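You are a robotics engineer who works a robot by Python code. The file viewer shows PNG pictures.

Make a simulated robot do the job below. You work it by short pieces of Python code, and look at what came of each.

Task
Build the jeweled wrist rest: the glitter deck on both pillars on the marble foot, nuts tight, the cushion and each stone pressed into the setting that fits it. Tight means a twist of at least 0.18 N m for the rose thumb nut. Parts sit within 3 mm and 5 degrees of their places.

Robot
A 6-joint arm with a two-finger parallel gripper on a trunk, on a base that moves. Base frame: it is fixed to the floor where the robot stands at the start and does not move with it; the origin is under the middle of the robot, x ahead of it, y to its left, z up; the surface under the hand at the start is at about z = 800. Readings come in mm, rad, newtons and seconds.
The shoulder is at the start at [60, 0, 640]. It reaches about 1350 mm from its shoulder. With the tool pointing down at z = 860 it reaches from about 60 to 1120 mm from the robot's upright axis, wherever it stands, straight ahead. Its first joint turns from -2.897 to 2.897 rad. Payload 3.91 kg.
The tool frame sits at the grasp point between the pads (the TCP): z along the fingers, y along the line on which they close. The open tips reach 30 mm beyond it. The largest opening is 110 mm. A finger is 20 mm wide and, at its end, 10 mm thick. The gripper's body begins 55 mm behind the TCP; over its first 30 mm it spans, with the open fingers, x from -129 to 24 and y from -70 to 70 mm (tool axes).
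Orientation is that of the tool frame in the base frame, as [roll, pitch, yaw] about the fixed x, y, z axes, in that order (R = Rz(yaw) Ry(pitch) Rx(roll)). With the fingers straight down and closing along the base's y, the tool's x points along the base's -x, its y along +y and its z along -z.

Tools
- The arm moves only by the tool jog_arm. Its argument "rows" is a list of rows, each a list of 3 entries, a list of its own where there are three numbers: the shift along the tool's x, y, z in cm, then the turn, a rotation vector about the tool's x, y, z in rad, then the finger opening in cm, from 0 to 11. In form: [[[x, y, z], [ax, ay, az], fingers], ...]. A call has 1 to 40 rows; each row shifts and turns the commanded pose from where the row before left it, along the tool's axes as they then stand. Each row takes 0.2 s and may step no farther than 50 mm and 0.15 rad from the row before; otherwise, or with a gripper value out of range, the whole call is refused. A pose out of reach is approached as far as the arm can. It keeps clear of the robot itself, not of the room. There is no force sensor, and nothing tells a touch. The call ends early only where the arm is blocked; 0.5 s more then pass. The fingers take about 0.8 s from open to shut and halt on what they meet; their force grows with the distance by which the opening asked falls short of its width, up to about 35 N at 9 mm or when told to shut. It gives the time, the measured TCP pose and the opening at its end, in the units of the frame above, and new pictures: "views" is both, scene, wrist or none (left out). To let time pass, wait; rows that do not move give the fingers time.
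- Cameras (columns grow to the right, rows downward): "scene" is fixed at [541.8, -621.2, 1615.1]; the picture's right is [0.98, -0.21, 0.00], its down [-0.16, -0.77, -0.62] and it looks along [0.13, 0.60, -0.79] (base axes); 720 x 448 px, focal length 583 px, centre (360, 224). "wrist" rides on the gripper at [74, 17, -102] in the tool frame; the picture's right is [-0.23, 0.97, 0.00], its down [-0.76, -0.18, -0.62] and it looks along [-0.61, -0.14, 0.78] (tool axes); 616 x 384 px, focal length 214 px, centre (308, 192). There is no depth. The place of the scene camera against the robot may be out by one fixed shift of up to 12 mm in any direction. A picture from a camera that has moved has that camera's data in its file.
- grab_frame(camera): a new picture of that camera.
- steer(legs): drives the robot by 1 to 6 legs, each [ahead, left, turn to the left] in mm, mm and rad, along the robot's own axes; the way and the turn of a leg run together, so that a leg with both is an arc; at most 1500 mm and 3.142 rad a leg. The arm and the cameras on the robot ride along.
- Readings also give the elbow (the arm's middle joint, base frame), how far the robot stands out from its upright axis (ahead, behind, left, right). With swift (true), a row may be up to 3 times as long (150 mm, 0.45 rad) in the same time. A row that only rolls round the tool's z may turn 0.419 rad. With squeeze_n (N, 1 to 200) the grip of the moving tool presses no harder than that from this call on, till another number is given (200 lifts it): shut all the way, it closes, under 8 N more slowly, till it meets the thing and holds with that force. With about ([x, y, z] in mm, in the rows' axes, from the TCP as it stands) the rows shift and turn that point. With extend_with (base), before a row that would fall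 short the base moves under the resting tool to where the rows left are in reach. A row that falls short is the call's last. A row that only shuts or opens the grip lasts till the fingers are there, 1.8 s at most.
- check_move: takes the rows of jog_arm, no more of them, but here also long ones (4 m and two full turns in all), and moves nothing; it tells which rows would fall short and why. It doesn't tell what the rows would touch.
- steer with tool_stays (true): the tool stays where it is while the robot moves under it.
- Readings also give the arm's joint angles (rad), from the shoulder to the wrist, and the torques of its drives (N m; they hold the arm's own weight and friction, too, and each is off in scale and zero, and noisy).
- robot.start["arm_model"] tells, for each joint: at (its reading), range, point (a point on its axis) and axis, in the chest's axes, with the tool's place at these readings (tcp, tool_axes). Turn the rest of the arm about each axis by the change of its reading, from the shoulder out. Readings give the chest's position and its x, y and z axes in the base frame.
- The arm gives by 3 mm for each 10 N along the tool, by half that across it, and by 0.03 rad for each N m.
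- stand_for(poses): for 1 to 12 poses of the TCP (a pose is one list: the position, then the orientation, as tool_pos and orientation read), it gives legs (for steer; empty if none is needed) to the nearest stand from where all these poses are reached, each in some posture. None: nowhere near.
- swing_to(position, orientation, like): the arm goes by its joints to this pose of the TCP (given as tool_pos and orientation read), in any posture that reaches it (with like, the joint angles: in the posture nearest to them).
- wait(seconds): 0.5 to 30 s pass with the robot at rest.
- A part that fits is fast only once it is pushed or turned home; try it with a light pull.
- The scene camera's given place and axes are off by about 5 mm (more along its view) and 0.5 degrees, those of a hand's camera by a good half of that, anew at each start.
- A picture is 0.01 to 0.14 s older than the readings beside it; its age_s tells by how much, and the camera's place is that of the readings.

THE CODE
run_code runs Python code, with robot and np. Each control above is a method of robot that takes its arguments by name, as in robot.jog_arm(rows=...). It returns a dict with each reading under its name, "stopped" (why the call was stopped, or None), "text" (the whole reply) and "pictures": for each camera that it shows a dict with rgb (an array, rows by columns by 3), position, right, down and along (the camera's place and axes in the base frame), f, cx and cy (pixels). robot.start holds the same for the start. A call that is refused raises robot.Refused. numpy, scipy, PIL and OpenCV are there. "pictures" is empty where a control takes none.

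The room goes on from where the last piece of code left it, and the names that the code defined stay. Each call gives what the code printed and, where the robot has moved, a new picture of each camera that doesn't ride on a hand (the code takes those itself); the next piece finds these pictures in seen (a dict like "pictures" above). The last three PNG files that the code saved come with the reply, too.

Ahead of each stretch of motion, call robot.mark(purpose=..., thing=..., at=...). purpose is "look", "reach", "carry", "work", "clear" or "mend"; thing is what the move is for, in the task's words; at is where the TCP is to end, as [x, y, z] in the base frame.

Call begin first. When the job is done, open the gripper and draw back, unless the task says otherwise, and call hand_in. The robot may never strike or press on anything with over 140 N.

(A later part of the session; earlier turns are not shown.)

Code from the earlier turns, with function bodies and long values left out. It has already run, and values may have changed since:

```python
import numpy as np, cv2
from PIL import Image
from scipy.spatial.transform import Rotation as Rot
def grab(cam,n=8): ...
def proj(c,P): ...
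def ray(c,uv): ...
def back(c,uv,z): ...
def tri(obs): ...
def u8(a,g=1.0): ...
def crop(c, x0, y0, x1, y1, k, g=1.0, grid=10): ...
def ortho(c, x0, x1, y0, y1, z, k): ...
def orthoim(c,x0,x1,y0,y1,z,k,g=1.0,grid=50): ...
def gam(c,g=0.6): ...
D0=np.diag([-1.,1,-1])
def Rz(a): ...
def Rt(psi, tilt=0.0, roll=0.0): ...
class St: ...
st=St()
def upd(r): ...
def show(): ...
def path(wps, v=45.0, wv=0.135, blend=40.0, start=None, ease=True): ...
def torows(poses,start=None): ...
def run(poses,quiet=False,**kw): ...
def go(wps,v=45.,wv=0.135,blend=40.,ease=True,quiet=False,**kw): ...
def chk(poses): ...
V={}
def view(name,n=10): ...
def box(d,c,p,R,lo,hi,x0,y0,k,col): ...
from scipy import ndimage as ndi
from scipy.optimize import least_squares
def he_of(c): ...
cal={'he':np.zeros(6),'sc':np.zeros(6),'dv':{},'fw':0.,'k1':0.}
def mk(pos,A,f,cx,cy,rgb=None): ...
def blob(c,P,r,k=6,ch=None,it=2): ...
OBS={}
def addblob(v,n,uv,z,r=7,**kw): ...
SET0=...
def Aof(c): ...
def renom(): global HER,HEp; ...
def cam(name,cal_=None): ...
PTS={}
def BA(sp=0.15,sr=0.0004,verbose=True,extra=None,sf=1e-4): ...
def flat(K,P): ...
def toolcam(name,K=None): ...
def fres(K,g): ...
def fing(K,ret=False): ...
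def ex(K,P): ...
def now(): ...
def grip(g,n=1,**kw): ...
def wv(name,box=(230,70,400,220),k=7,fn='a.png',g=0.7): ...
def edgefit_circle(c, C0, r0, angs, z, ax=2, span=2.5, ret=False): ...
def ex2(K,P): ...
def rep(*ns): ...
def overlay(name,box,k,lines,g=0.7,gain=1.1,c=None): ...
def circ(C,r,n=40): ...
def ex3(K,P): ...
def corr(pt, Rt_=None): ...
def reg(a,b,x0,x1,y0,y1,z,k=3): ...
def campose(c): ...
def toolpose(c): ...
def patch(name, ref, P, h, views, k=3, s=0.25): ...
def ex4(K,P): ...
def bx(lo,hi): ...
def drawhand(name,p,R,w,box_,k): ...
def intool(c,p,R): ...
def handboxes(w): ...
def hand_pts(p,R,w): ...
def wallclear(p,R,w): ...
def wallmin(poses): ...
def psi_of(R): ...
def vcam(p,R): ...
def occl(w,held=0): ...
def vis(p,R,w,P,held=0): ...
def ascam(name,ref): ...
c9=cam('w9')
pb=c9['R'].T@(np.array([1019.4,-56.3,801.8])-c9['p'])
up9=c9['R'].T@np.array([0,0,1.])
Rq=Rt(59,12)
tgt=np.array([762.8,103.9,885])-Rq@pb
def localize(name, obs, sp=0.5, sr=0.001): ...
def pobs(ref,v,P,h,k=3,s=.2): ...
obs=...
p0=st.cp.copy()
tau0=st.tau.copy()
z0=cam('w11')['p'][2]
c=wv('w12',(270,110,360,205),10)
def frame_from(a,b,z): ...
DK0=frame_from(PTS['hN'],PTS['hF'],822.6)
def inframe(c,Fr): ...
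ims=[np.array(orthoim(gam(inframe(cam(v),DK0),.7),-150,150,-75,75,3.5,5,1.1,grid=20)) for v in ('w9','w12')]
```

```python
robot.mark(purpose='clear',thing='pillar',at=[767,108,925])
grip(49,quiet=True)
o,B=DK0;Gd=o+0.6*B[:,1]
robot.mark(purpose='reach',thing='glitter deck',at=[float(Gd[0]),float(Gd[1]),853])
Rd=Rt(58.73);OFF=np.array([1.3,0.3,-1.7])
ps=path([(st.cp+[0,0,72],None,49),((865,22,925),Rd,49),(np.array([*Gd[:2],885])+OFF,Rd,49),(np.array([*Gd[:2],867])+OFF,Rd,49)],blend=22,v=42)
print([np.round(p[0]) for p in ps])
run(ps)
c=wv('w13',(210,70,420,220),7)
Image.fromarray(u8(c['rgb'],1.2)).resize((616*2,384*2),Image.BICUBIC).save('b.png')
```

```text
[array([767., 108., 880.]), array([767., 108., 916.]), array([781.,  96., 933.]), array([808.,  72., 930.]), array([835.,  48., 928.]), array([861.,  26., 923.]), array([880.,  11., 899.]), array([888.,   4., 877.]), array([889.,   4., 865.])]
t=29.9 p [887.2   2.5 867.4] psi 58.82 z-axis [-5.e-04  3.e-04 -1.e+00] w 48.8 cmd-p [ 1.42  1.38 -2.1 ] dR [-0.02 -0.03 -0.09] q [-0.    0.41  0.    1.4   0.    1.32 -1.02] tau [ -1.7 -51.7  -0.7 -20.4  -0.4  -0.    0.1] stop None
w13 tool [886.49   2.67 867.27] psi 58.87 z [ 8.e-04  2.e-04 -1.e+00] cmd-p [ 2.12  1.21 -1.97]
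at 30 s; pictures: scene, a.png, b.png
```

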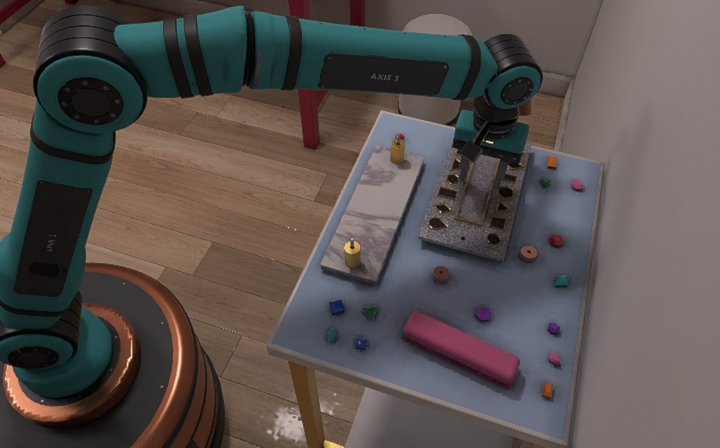

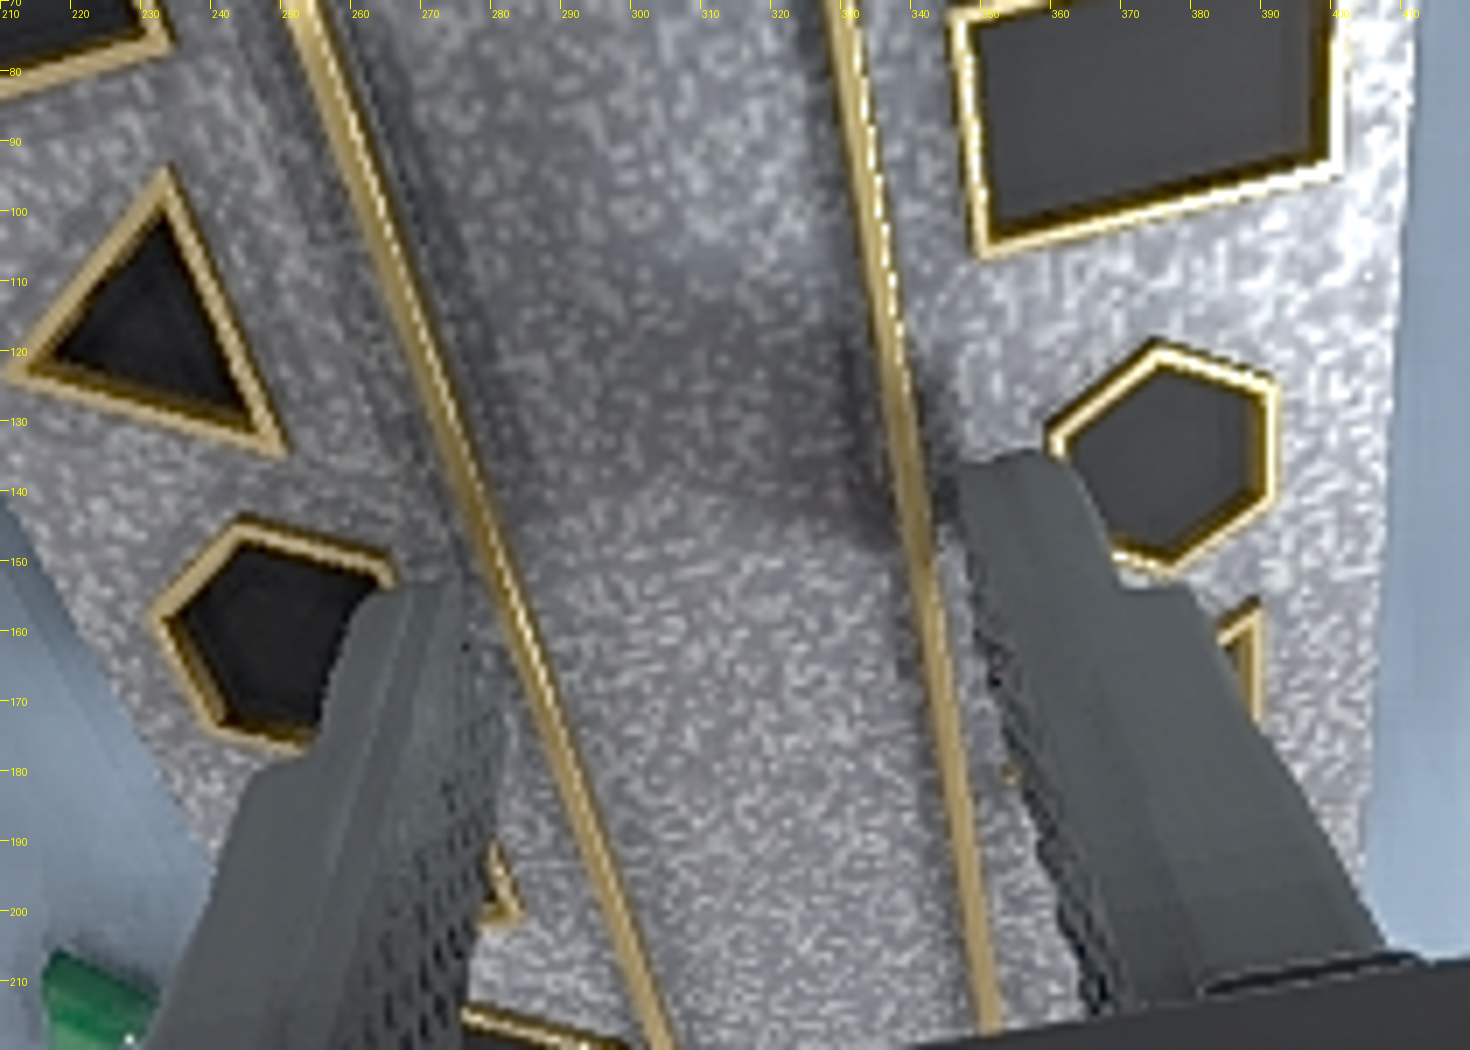

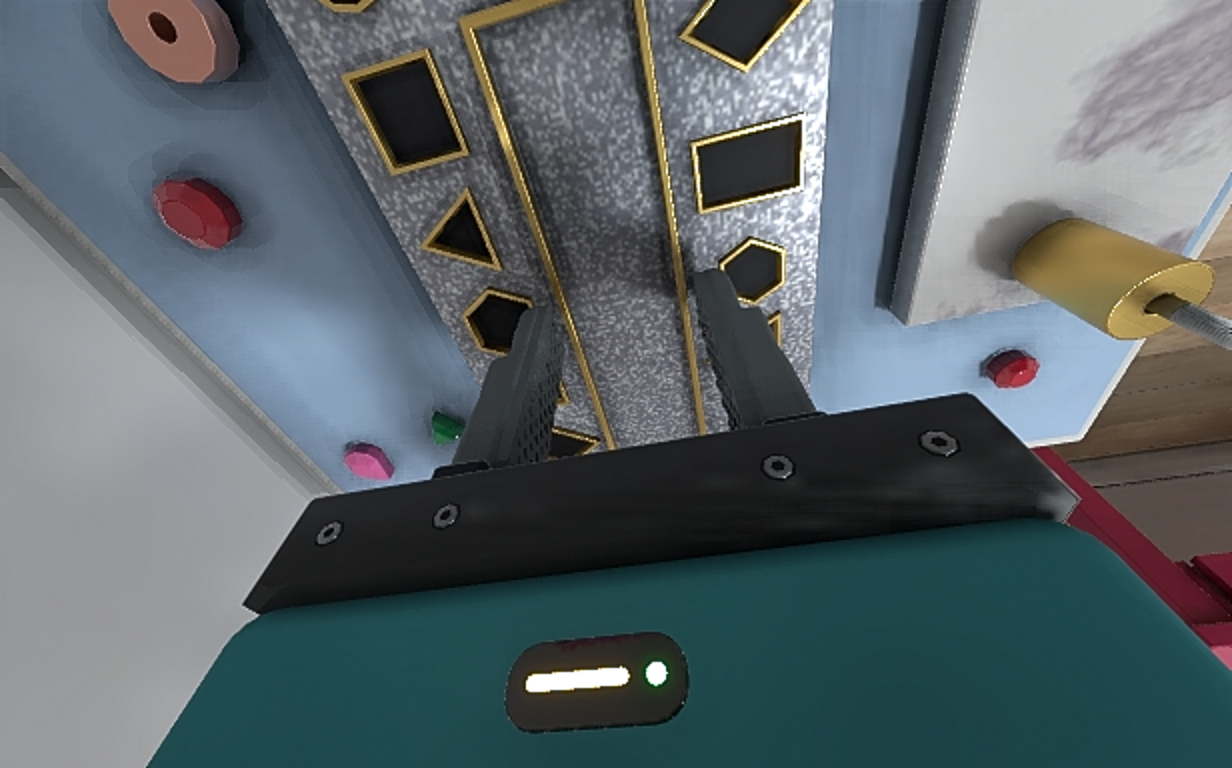

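```python
LAY={'dropL':(-108,48),'rhS':(-72,48),'rectL':(-36,48),'hexS':(0,48),'triL':(36,48),'sqS':(72,48),'roundL':(108,48),
'roundS':(-108,-48),'sqL':(-72,-48),'triS':(-36,-48),'hexL':(0,-48),'rectS':(36,-48),'rhL':(72,-48),'dropS':(108,-48)}
a=orthoim(gam(inframe(cam('w8'),DK0),.7),-130,-86,22,70,3.5,16,1.1,grid=5);b=orthoim(gam(inframe(cam('w3'),DK0),.7),-130,-86,22,70,3.5,16,1.1,grid=5)
c_=orthoim(gam(inframe(cam('w9'),DK0),.7),-130,-86,-72,-24,3.5,16,1.1,grid=5);d_=orthoim(gam(inframe(cam('w10'),DK0),.7),86,130,-72,-24,3.5,16,1.1,grid=5)
Image.fromarray(np.concatenate([np.concatenate([np.array(a),np.array(b)],1),np.concatenate([np.array(c_),np.array(d_)],1)],0)).save('a.png')
def gold(rgb):
    r,g,b=[rgb[...,i] for i in range(3)]
    return np.clip(((r+g)/2-b)/((r+g)/2+20)/0.35,0,1)
Image.fromarray(u8(255*gold(V['w13']['rgb'][:240,100:500]))).resize((1200,720),Image.BICUBIC).save('b.png')
```

```text
at 30 s; pictures: a.png, b.png
```

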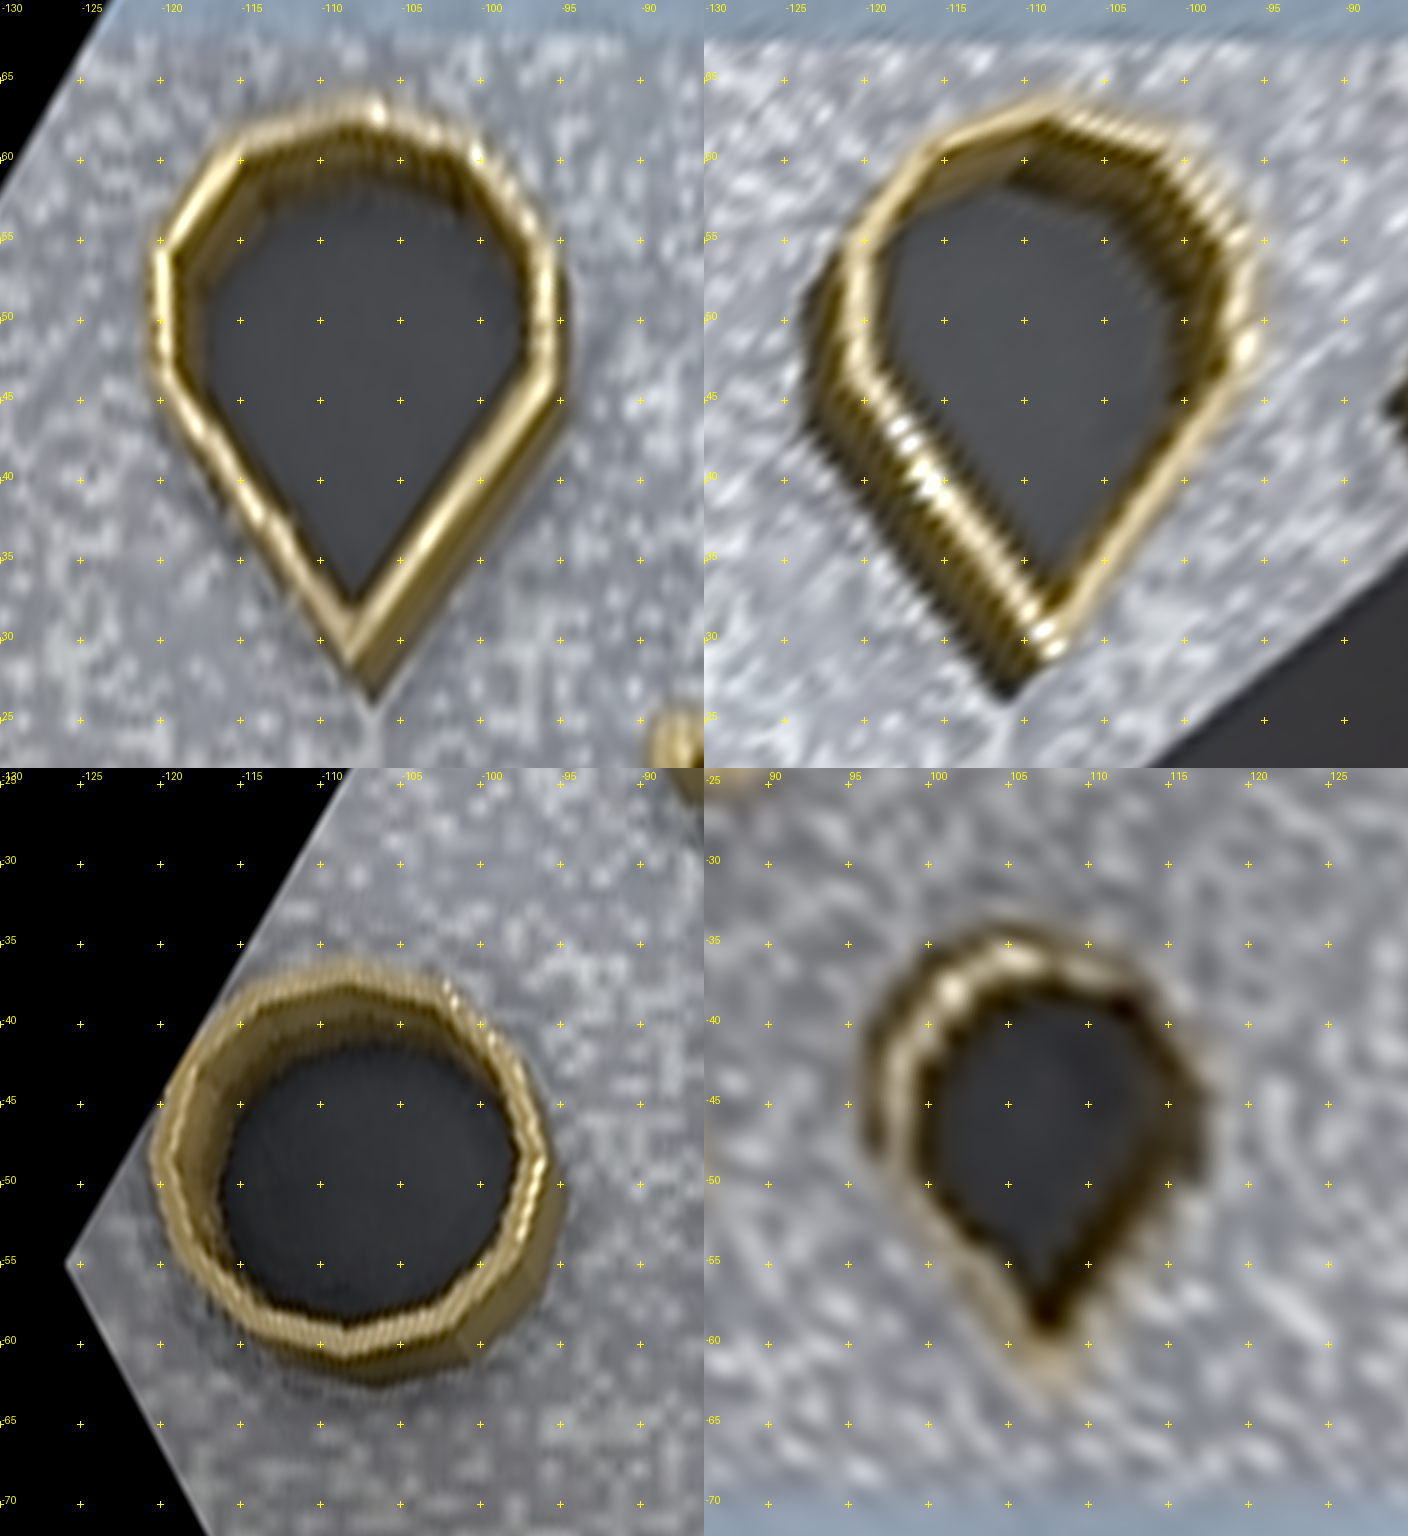

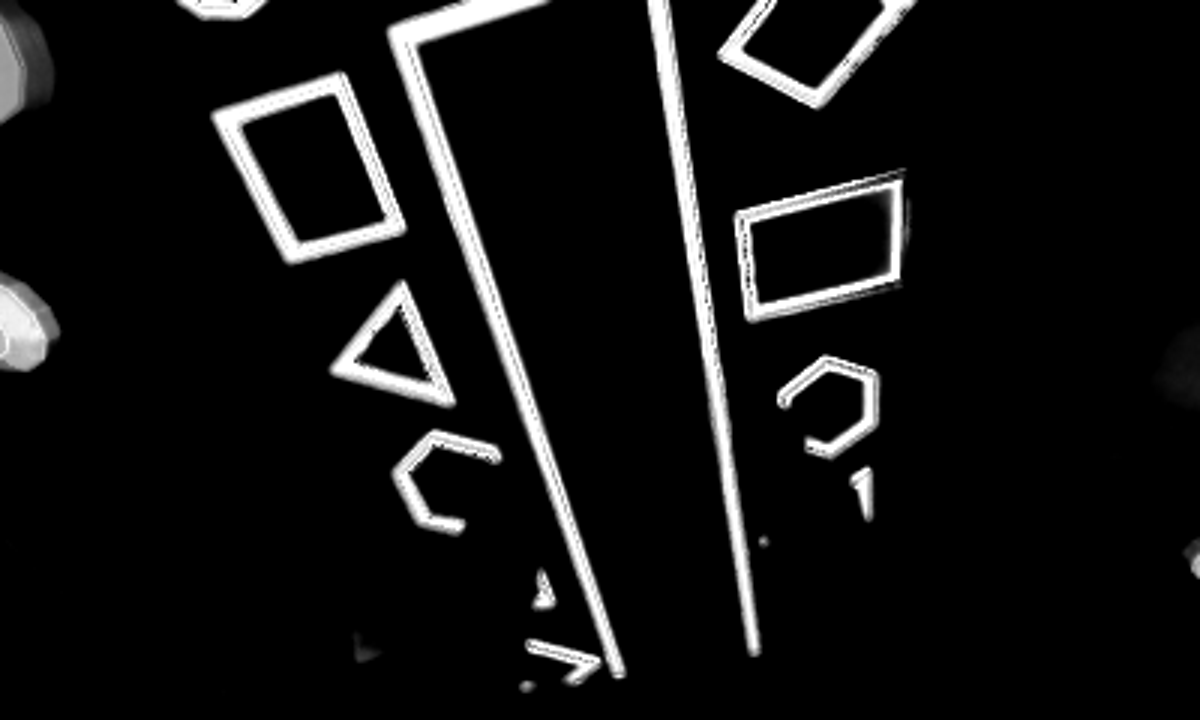

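```python
def shape(kind,a,b=None):
    if kind=='round': t=np.radians(np.arange(0,360,30));return a*np.stack([np.cos(t),np.sin(t)],1)
    if kind=='hex': t=np.radians(np.arange(0,360,60));return a*np.stack([np.cos(t),np.sin(t)],1)
    if kind=='tri': t=np.radians([-90,30,150]);return a*np.stack([np.cos(t),np.sin(t)],1)
    if kind=='sq': return a*np.array([(1,-1),(1,1),(-1,1),(-1,-1.)])
    if kind=='rect': return np.array([(a,-b),(a,b),(-a,b),(-a,-b)],float)
    if kind=='rh': return np.array([(0,-b),(a,0),(0,b),(-a,0)],float)
    if kind=='drop':
        t=np.radians([-18,18,54,90,126,162,198]);return np.vstack([[0,-b],a*np.stack([np.cos(t),np.sin(t)],1)])
# a,b,du,dv
BZ={'dropL':[12.6,20.7,0,2.4],'dropS':[10.2,16.8,0,1.9],'roundS':[11.4,0,0,0],'roundL':[13.9,0,0,0],'sqL':[12.3,0,0,0],'sqS':[10,0,0,0],'triS':[14.5,0,0,0],'triL':[17.8,0,0,0],
'hexL':[14.9,0,0,0],'hexS':[12,0,0,0],'rectL':[9.8,15.8,0,0],'rectS':[8,12.8,0,0],'rhL':[12.7,19,0,0],'rhS':[10.3,15.3,0,0],'frame':[87.8,22.2,0,0]}
BZ={k:np.array(v,float) for k,v in BZ.items()};HB={'b':1.75,'f':3.0}
def bezel(n,par=None,H=None):
    a,b,du,dv=BZ[n] if par is None else par;H=H or HB
    if n=='frame': P=shape('rect',a,b)+[du,dv];z=H['f']
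    else: P=shape(n[:-1],a,b)+LAY[n]+np.array([du,dv]);z=H['b']
    return np.c_[P,np.full(len(P),z)]
def samples(n,step=2.):
    P=bezel(n);out=[]
    for i in range(len(P)):
        L=np.linalg.norm(P[(i+1)%len(P)]-P[i]);m=3.0 if n[:-1] in('tri','rh') or n=='frame' else (2.2 if L>10 else 1.5)
        if n[:-1]=='tri':m=5
        if n=='frame':m=5;step=4
        for s in np.linspace(m/L,1-m/L,max(1,int((L-2*m)/step)+1)) if L>2*m+1 else [.5]: out.append((i,s))
    return np.array(out)
def edgepts(P,S):
    i=S[:,0].astype(int);A=P[i];B_=P[(i+1)%len(P)];T=(B_-A)/np.linalg.norm(B_-A,axis=1)[:,None]
    return A+(B_-A)*S[:,1:2],T
def goldm(rgb):
    r,g,b=[rgb[...,i] for i in range(3)];return (((r+g)/2-b)/((r+g)/2+70)).astype(np.float32)
def measure_bezels(cd,mask,names=None,slack=1.5):
    # cd: camera in the deck frame; returns per-bezel samples and measured band centres (px)
    G=goldm(cd['rgb']);out={};md=cv2.dilate(mask,np.ones((5,5),np.uint8))
    for n in names or BZ:
        S=samples(n);X,T=edgepts(bezel(n),S);N=np.c_[T[:,1],-T[:,0],0*T[:,0]]
        h=6. if n=='frame' else 3.5
        vd=X-cd['position'];sl=np.abs((vd*N).sum(1))/np.abs(vd[:,2]);hw=1.15+sl*h/2
        keep=[];U=[]
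        if ((X-cd['position'])@cd['along']).min()<20: ok0=((X-cd['position'])@cd['along'])>20
        else: ok0=np.ones(len(X),bool)
        for j in np.nonzero(ok0)[0]:
            s=np.arange(-hw[j]-slack-.6,hw[j]+slack+.6,.1);uv=proj(cd,X[j]+s[:,None]*N[j])
            if uv.min()<2 or uv[:,0].max()>G.shape[1]-2 or uv[:,1].max()>G.shape[0]-2: continue
            if md[uv[:,1].astype(int),uv[:,0].astype(int)].any(): continue
            g=ndi.map_coordinates(G,[uv[:,1]-.5,uv[:,0]-.5],order=1);lv=np.percentile(g,85)
            if lv<.08: continue
            th=.45*lv
            if g[0]>th or g[-1]>th: continue
            k=np.nonzero(g>th)[0];a,b=k[0],k[-1]
            sa=s[a]-.1*(g[a]-th)/(g[a]-g[a-1]);sb=s[b]+.1*(g[b]-th)/(g[b]-g[b+1])
            if abs((sb-sa)/2-hw[j])>.9: continue
            keep.append(j);U.append(proj(cd,X[j]+(sa+sb)/2*N[j]))
        if keep: out[n]=(S[keep],np.array(U))
    return out
def bez_res(cd,M,pars=None,H=None):
    r=[]
    for n,(S,U) in M.items():
        X,T=edgepts(bezel(n,None if pars is None else pars[n],H),S);a=proj(cd,X);t=proj(cd,X+T)-a;t/=np.linalg.norm(t,axis=1)[:,None]
        d=U-a;r.append(d[:,0]*t[:,1]-d[:,1]*t[:,0])
    return np.concatenate(r) if r else np.zeros(0)
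def rob(e): return np.sign(e)*np.sqrt(2*np.log1p(e*e/2))*1.0
vs=['w2','w3','w8','w9','w10','w11','w12','w13'];held={'w3':1,'w9':1,'w10':1,'w11':1,'w12':1}
for it in range(2):
    MM={v:measure_bezels(inframe(cam(v),DK0),occl(V[v]['w'],held.get(v,0)),slack=2 if it==0 else 1.2) for v in vs}
    names=list(BZ);HO={v:OBS[(v,'hN')][0] for v in vs if (v,'hN') in OBS}
    def unp(x):
        pars={n:x[4*i:4*i+4] for i,n in enumerate(names)};k=4*len(names);H={'b':x[k],'f':x[k+1]};K=dict(cal);K['dv']={v:x[k+2+6*i:k+8+6*i] for i,v in enumerate(vs)};return pars,H,K
    def res(x):
        pars,H,K=unp(x);r=[[(H['b']-1.75)/.3,(H['f']-3)/.5]]
        for n in names: r.append((pars[n]-BZ[n]*[1,1,0,n[:4]=='drop'])/[2,2,.05,2 if n[:4]=='drop' else .05])
        for v in vs:
            cd=inframe(cam(v,K),DK0);r+=[K['dv'][v][:3]/.5,K['dv'][v][3:]/.001,rob(bez_res(cd,MM[v],pars,H)/.25)*.5]
            if v in HO:r.append((proj(cd,(-122.1,0,0))-HO[v])/.15)
        return np.concatenate(r)
    x0=np.concatenate([*[BZ[n] for n in names],[HB['b'],HB['f']],*[cal['dv'].get(v,np.zeros(6)) for v in vs]])
    s=least_squares(res,x0,x_scale='jac',max_nfev=12);pars,H,K=unp(s.x);BZ.update({n:pars[n].copy() for n in names});HB.update(H);cal['dv'].update(K['dv'])
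print(HB)
for n in names:print(n,BZ[n].round(2),sum(len(MM[v][n][0]) for v in vs if n in MM[v]))
for v in vs:
    e=bez_res(inframe(cam(v),DK0),MM[v]);print(v,len(e),np.median(np.abs(e)).round(3),cal['dv'][v][:3].round(2),(cal['dv'][v][3:]*1e3).round(1))
c=cam('w13');print('tool in deck',DK0[1].T@(c['p']-DK0[0]),psi_of(c['R']))
```

```text
{'b': np.float64(2.132002027360286), 'f': np.float64(3.7520382917312824)}
dropL [1.216e+01 2.041e+01 1.000e-02 2.980e+00] 115
dropS [ 9.150e+00  1.586e+01 -1.000e-02  2.340e+00] 44
roundS [11.26  0.   -0.02 -0.02] 85
roundL [13.7  0.   0.  -0. ] 14
sqL [ 1.198e+01  0.000e+00 -4.000e-02  1.000e-02] 205
sqS [ 9.25  0.   -0.    0.01] 45
triS [ 1.437e+01  0.000e+00 -0.000e+00  1.000e-02] 132
triL [ 1.763e+01 -0.000e+00  0.000e+00  1.000e-02] 74
hexL [ 1.478e+01  0.000e+00 -1.000e-02 -1.000e-02] 166
hexS [ 1.173e+01 -0.000e+00  1.000e-02  0.000e+00] 84
rectL [ 9.690e+00  1.563e+01  1.000e-02 -3.000e-02] 253
rectS [ 7.53 12.12  0.02  0.  ] 80
rhL [1.265e+01 1.846e+01 0.000e+00 1.000e-02] 105
rhS [1.038e+01 1.518e+01 3.000e-02 1.000e-02] 142
frame [ 8.727e+01  2.216e+01  1.000e-02 -3.000e-02] 452
w2 92 0.187 [-0.06 -0.35  0.01] [0.  0.2 0.4]
w3 42 0.104 [-0.29  0.21  0.2 ] [0.1 0.1 0. ]
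w8 266 0.094 [0.53 0.75 0.23] [ 0.5  0.3 -0.8]
w9 152 0.092 [-0.26  0.36 -0.21] [-0.2  0.3 -0.5]
w10 376 0.086 [ 0.02  0.25 -0.27] [ 0.2 -0.2  1.2]
w11 472 0.092 [ 0.1  -0.08 -0.28] [ 0.2 -0.1 -0.2]
w12 363 0.114 [-0.47  0.05 -0.35] [ 0.5  0.5 -0.6]
w13 233 0.098 [ 0.21  0.43 -0.17] [0.2 0.  0.7]
tool in deck [-0.72259374  0.88233635 44.50576858] 58.90240471432918
at 30 s; pictures: none, as the robot has not moved
```

```python
def locdeck(name,Fr,held=0,names=None,sp=.5,sr=.001,mask=None,verbose=True):
    # pose of the view, the deck taken as fixed at Fr
    m=occl(V[name]['w'],held) if mask is None else mask
    for slack in (2.2,1.2):
        M=measure_bezels(inframe(cam(name),Fr),m,names,slack)
        def res(x):
            K=dict(cal);K['dv']={name:x};return np.concatenate([x[:3]/sp,x[3:]/sr,rob(bez_res(inframe(cam(name,K),Fr),M)/.2)*.6])
        s=least_squares(res,cal['dv'].get(name,np.zeros(6)),x_scale=[1,1,1,.002,.002,.002]);cal['dv'][name]=s.x
    c=cam(name);e=bez_res(inframe(c,Fr),M)
    if verbose:print(name,'n',len(e),'med',np.median(np.abs(e)).round(2),'dv',s.x[:3].round(2),(s.x[3:]*1e3).round(1),'tool in deck',(Fr[1].T@(c['p']-Fr[0])).round(2))
    return c
tau0=st.tau.copy()
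go([(st.cp+[0.3,0.1,-15.3],None,49)],v=5)
c=wv('w14',(230,100,400,220),8);locdeck('w14',DK0);print(st.tau-tau0)
```

```text
t=31.1 p [886.5   3.2 855.6] psi 58.82 z-axis [ 0.0043 -0.0038 -1.    ] w 48.9 cmd-p [ 2.42  0.78 -5.6 ] dR [ 0.22  0.24 -0.09] q [-0.    0.42  0.    1.42 -0.    1.3  -1.02] tau [ -2.  -46.4  -0.7 -15.9  -0.1   0.4   0.2] stop None
w14 tool [886.11   3.24 855.54] psi 58.84 z [ 0.0042 -0.0024 -1.    ] cmd-p [ 2.81  0.74 -5.54]
w14 n 206 med 0.13 dv [ 0.82  0.22 -0.22] [ 0.3  0.1 -0.1] tool in deck [-0.3   0.87 32.72]
[-0.26  5.31  0.    4.55  0.27  0.38  0.11]
at 31 s; pictures: scene, a.png
```

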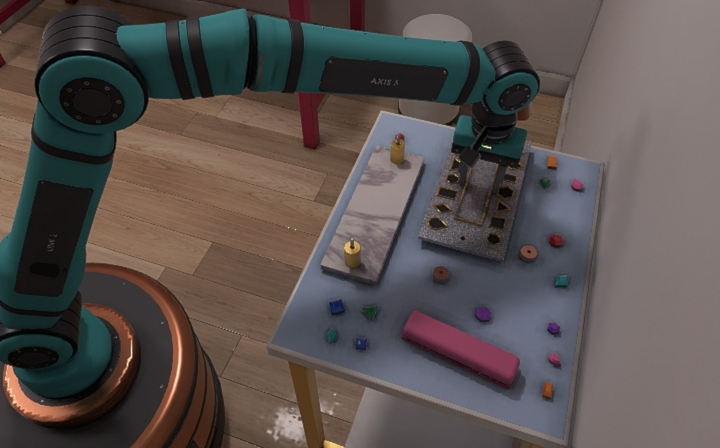

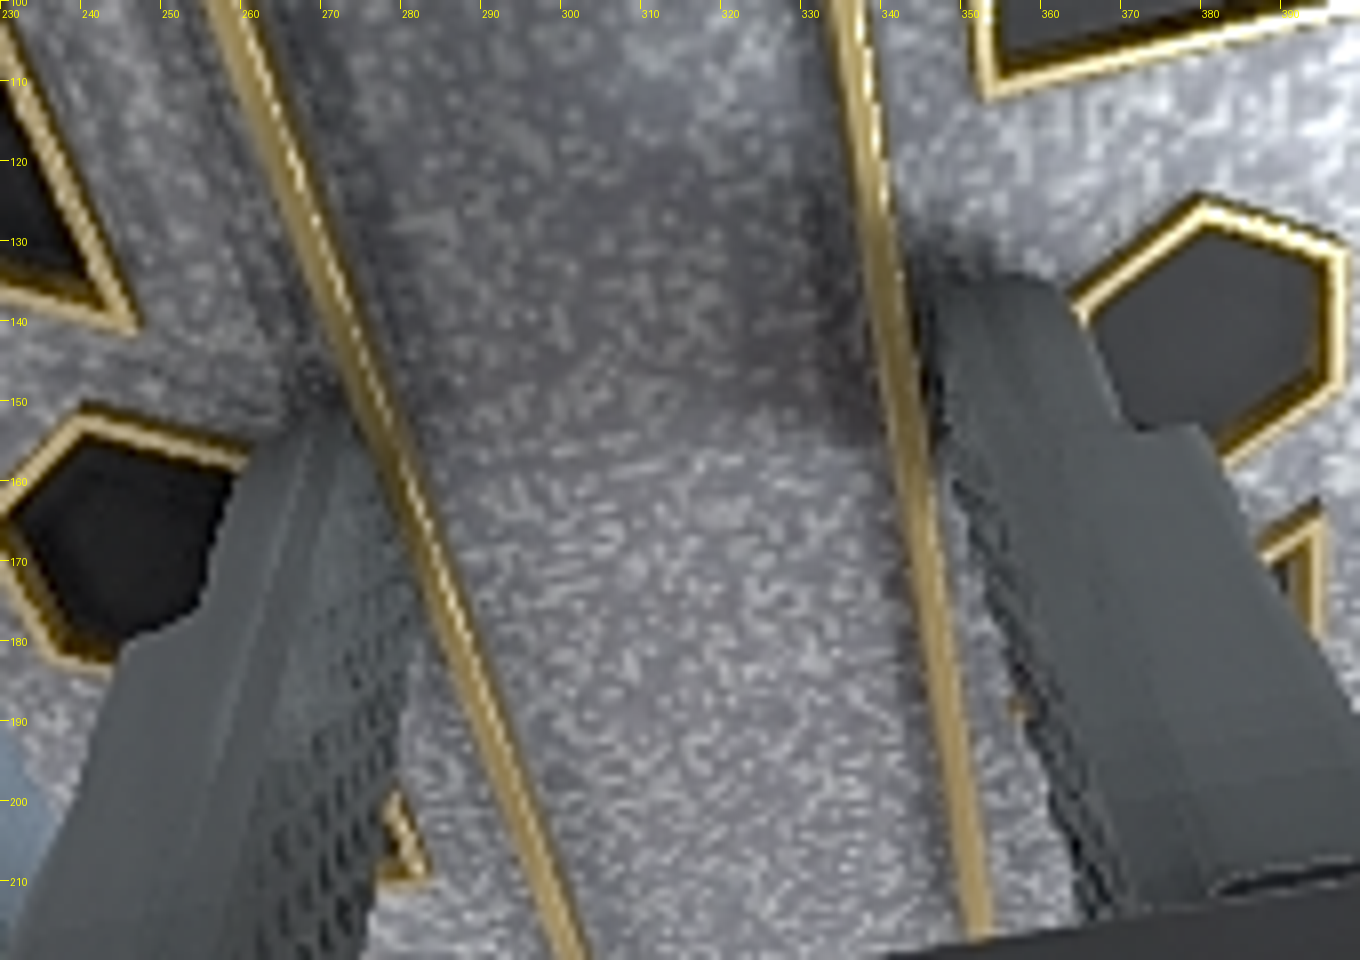

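```python
grip(44.5,2)
c=wv('w15',(230,100,400,220),8);locdeck('w15',DK0);print(st.tau-tau0)
```

```text
t=31.9 p [886.4   3.3 855.1] psi 58.82 z-axis [ 0.0015 -0.0044 -1.    ] w 47.3 cmd-p [ 2.52  0.68 -5.1 ] dR [ 0.25  0.09 -0.09] q [-0.    0.42  0.    1.42 -0.    1.3  -1.02] tau [ -2.8 -44.6  -1.1 -16.8  -0.    0.1   0. ] stop None
w15 tool [886.03   3.36 855.06] psi 58.82 z [ 0.0018 -0.0033 -1.    ] cmd-p [ 2.89  0.62 -5.06]
w15 n 203 med 0.11 dv [ 1.65 -0.25 -0.24] [ 0.3 -0.1 -0.9] tool in deck [-0.21  0.05 32.21]
[-1.07  7.09 -0.45  3.7   0.31  0.14 -0.09]
at 32 s; pictures: scene, a.png
```

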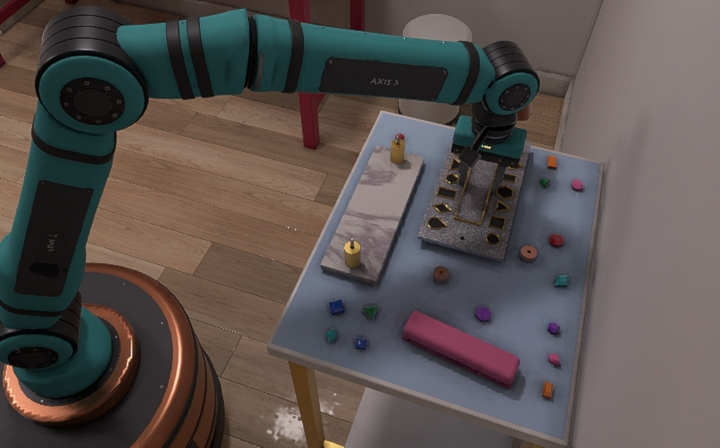

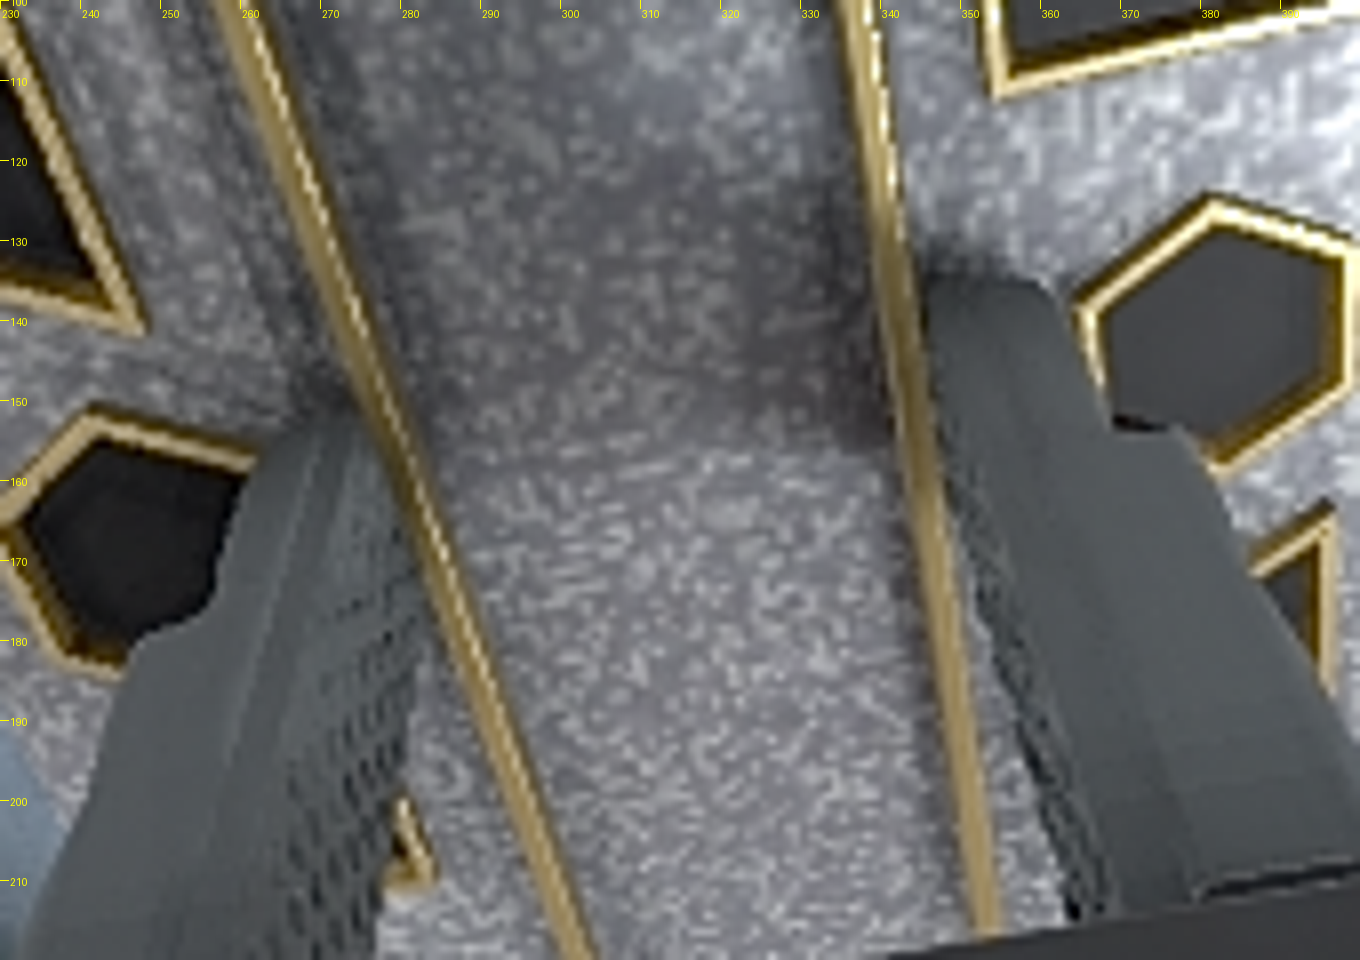

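```python
grip(0,1)
robot.mark(purpose='carry',thing='glitter deck',at=[699,0,895])
go([(st.cp+[0,0,16],None,0)],v=6)
c=wv('w16',(230,100,400,220),8)
def deck_in_tool(name,T0,mask=None,names=None):
    # T0=(o,B): deck frame in tool axes
    tc=toolcam(name);m=occl(V[name]['w']) if mask is None else mask;o,B=T0
    for slack in (2.2,1.2,1.2):
        M=measure_bezels(inframe(tc,(o,B)),m,names,slack)
        f=lambda x:(o+x[:3],Rot.from_rotvec(x[3:]).as_matrix()@B)
        s=least_squares(lambda x:np.concatenate([x[:3]/3,x[3:]/.03,rob(bez_res(inframe(tc,f(x)),M)/.2)*.6]),np.zeros(6),x_scale=[1,1,1,.01,.01,.01]);o,B=f(s.x)
    e=bez_res(inframe(tc,(o,B)),M);print(name,'n',len(e),'med',np.median(np.abs(e)).round(2),'o',o.round(2),'rot',np.degrees(Rot.from_matrix(B@D0).as_rotvec()).round(2));return o,B
c15=cam('w15');T15=deck_in_tool('w15',(c15['R'].T@(DK0[0]-c15['p']),c15['R'].T@DK0[1]));T16=deck_in_tool('w16',T15);print(st.tau-tau0)
```

```text
t=32.7 p [886.4   3.4 855.1] psi 58.82 z-axis [ 0.0015 -0.0044 -1.    ] w 46.9 cmd-p [ 2.52  0.58 -5.1 ] dR [ 0.25  0.09 -0.09] q [-0.    0.42  0.    1.42 -0.    1.3  -1.02] tau [ -1.3 -45.8  -1.  -17.6  -0.1   0.5  -0.1] stop None
t=34.2 p [887.7   4.2 867. ] psi 58.70 z-axis [ 0.0017 -0.0022 -1.    ] w 46.9 cmd-p [ 1.22 -0.22 -1.  ] dR [0.13 0.1  0.03] q [-0.    0.41  0.    1.4  -0.    1.32 -1.02] tau [ -1.4 -56.2  -0.5 -23.4  -0.3   0.2   0.1] stop None
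w16 tool [887.19   4.12 867.37] psi 58.77 z [ 0.0021 -0.0022 -1.    ] cmd-p [ 1.72 -0.14 -1.37]
w15 n 203 med 0.11 o [-0.27  0.06 32.23] rot [-0.14 -0.07  0.03]
w16 n 204 med 0.11 o [-0.27  0.05 32.16] rot [-0.09 -0.14  0.04]
[ 0.24 -4.52  0.15 -2.9   0.06  0.19  0.  ]
at 34 s; pictures: scene, a.png
```

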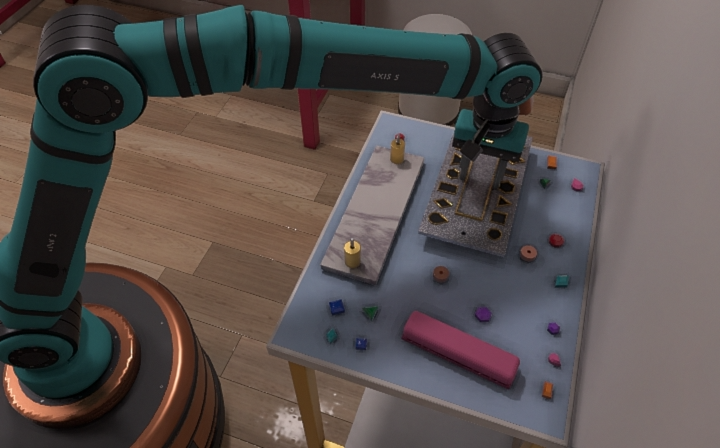

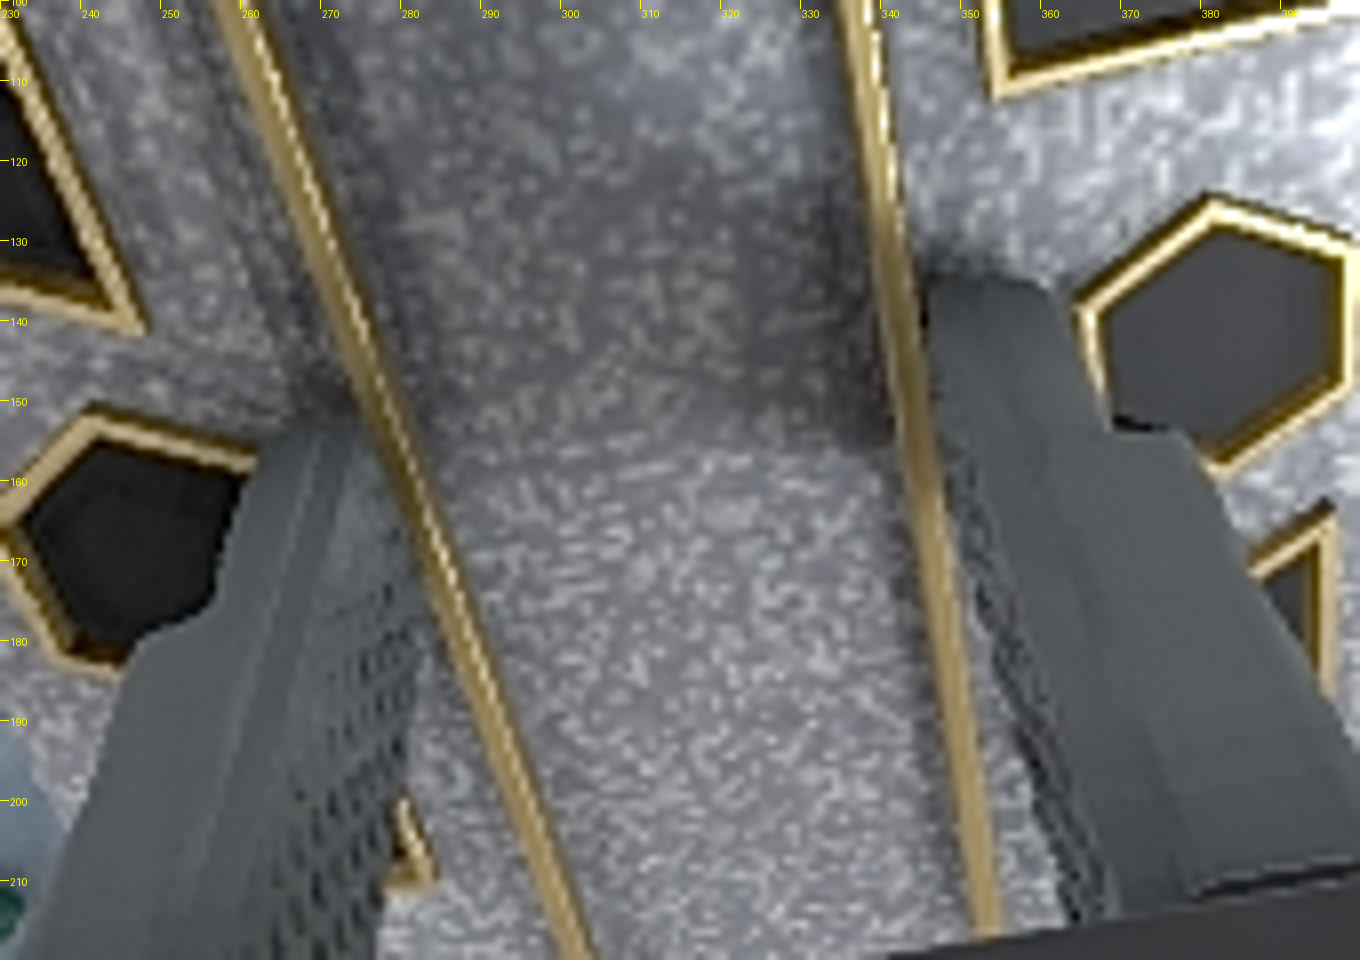

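```python
SN=PTS['sN'].copy();SF=PTS['sF'].copy();FT=frame_from(SN,SF,816.3);ang=np.degrees(np.arctan2(FT[1][1,0],FT[1][0,0]));print(FT[0],ang)
Rf=Rt(ang);tg=np.array([*FT[0][:2],0])-0.27*FT[1][:,0]
ps=path([(st.cp+[-3,0,78],None,0),(tg+[0,0,946]+OFF,Rf,0),(tg+[0,0,924]+OFF,Rf,0)],v=28,blend=20)
print([np.round(p[0]).tolist() for p in ps])
run(ps)
c=view('w17');Image.fromarray(u8(c['rgb'],1.2)).resize((616*2,384*2),Image.BICUBIC).save('b.png')
T17=deck_in_tool('w17',T16);V['s3']=grab('scene',8)
crop(gam(V['s3']),290,80,560,300,5,1.1).save('a.png')
```

```text
[ 6.99243810e+02 -4.35458888e-01  8.16300000e+02] 58.666206750152355
[[888.0, 4.0, 880.0], [887.0, 4.0, 907.0], [885.0, 4.0, 933.0], [869.0, 4.0, 944.0], [842.0, 3.0, 944.0], [815.0, 2.0, 944.0], [788.0, 2.0, 944.0], [761.0, 1.0, 944.0], [734.0, 0.0, 944.0], [709.0, -0.0, 942.0], [700.0, -0.0, 932.0], [700.0, -0.0, 922.0]]
t=37.0 p [697.   -1.7 924.4] psi 58.70 z-axis [ 0.0017 -0.0022 -1.    ] w 46.9 cmd-p [ 3.4   1.33 -2.1 ] dR [ 0.13  0.1  -0.04] q [ 0.    0.08  0.    1.75 -0.    1.31 -1.03] tau [ -0.9 -35.5   0.1 -21.9  -0.   -0.    0.1] stop None
w17 n 202 med 0.12 o [-2.800e-01  3.000e-02  3.225e+01] rot [-0.1  -0.08  0.06]
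at 37 s; pictures: scene, b.png, a.png
```

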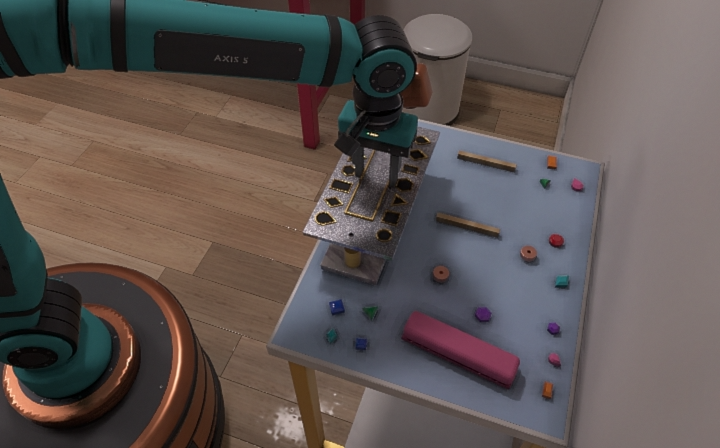

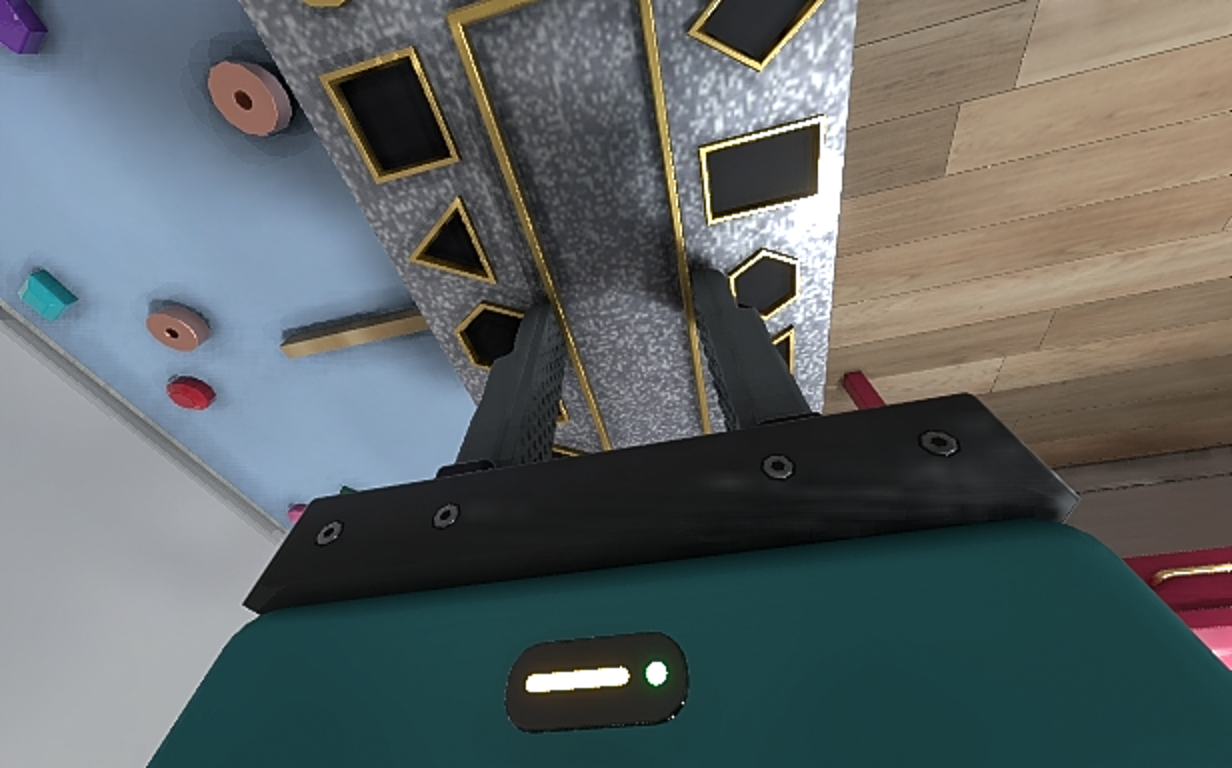

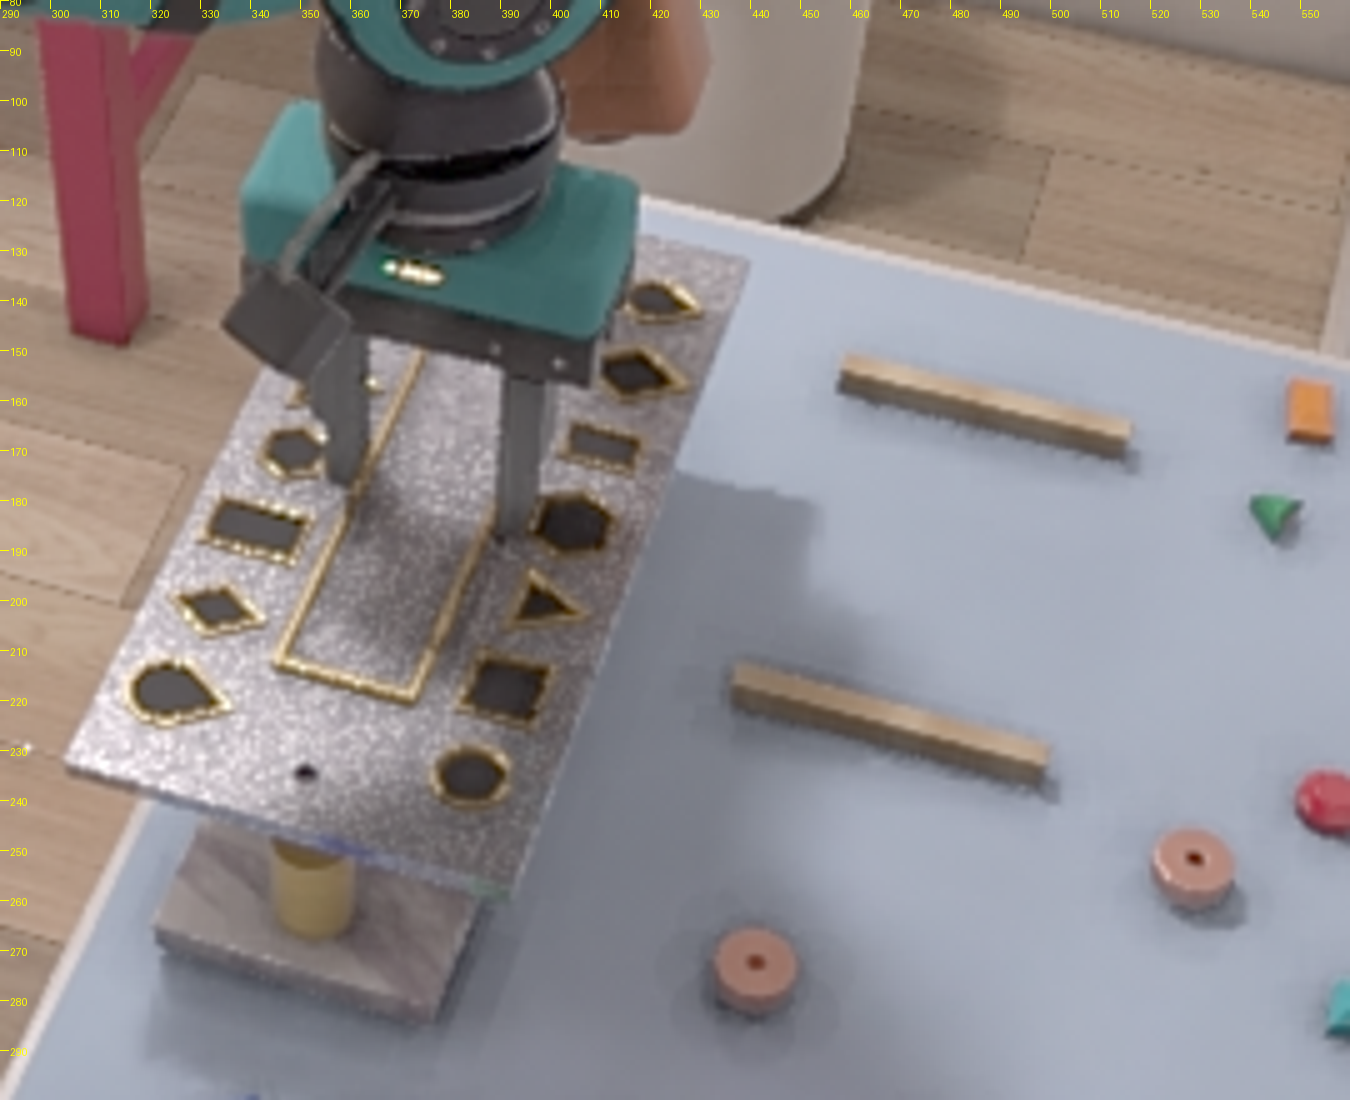

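```python
def nutobs(v,ns=('nut1','nut2')): return [(PTS[n],blob(cam(v),PTS[n],7,ch=1)[0],.15) for n in ns]
def deckworld(v,T):
    c=cam(v);return c['p']+c['R']@T[0],c['R']@T[1]
def deckcheck(v,T,sv):
    localize(v,nutobs(v));o,B=deckworld(v,T)
    print('wrist: holes minus studs',(o-122.1*B[:,0]-SN).round(2),(o+122.1*B[:,0]-SF).round(2))
    s=cam(sv);u,P,d=blob(s,o-122.1*B[:,0],7,ch=1);print('scene: near hole',(P-SN).round(2))
    out=[]
    for n in ('dropL','rhS','rectL','roundS','sqL','triS','rectS','rhL','dropS'):
        L=np.array([*LAY[n],2.6]);a=blob(cam('s0'),DK0[0]+DK0[1]@L,19,ch=0)[1];L=DK0[1].T@(a-DK0[0])
        try:b=blob(s,o+B@L,19,ch=0)[1];print(n,(b-(o+B@L)).round(2)[:2],end=' ')
        except Exception as e:pass
    print();return o,B
deckcheck('w17',T17,'s3')
print(reg('s0','s3',575,640,-130,-100,816.3))
```

```text
w17 dv [ 0.22  0.01 -0.13] [0.1 0.2 0. ] res [0.04 0.06]
wrist: holes minus studs [-1.51 -0.54 12.8 ] [-1.79 -0.59 13.08]
scene: near hole [-1.42 -1.   12.8 ]
dropL [0.07 0.91] rhS [-0.47  1.44] rectL [0.05 0.36] roundS [ 0.25 -0.4 ] sqL [ 0.62 -0.46] triS [1.   0.48] rectS [-0.35  0.6 ] rhL [-0.69 -0.68] dropS [-10.34   6.46] 
(0.7373156993481245, np.float32(-0.10869231), np.float32(-1.0351418))
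at 37 s; pictures: none, as the robot has not moved
```

```python
print(reg('w10','w13',712,740,62,90,816.3),reg('s0','s3',585,615,-106,-88,816.3))
tau0=st.tau.copy()
go([(st.cp+[1.4,0.6,-4.5],None,0)],v=3,ease=False)
c=view('w18');V['s4']=grab('scene',6);deckcheck('w18',T17,'s4');print(st.tau-tau0)
```

```text
(0.8535169258542751, np.float32(0.6881538), np.float32(-0.12326122)) (0.7850085834628954, np.float32(-1.2430656), np.float32(0.40795025))
t=37.8 p [6.997e+02 2.000e-01 9.191e+02] psi 58.70 z-axis [ 0.0017 -0.0022 -1.    ] w 46.9 cmd-p [ 2.1   0.03 -1.3 ] dR [ 0.13  0.1  -0.04] q [ 0.    0.08  0.    1.75 -0.    1.3  -1.02] tau [ -1.6 -33.9  -0.6 -22.5  -0.4  -0.1   0.3] stop None
w18 dv [ 0.16 -0.21  0.27] [-0.3 -0.2  0.2] res [0.03 0.02]
wrist: holes minus studs [0.34 0.25 7.84] [0.05 0.2  7.92]
scene: near hole [ 0.16 -0.04  7.84]
dropL [-0.59  1.53] rhS [-1.08  1.38] rectL [-0.42  0.47] roundS [-0.04  0.29] sqL [0.39 0.33] triS [-0.01  0.49] rectS [-0.63  0.87] rhL [-0.81 -0.23] dropS [-11.78   5.9 ] 
[-0.65  1.63 -0.68 -0.52 -0.32 -0.03  0.2 ]
at 38 s; pictures: scene
```

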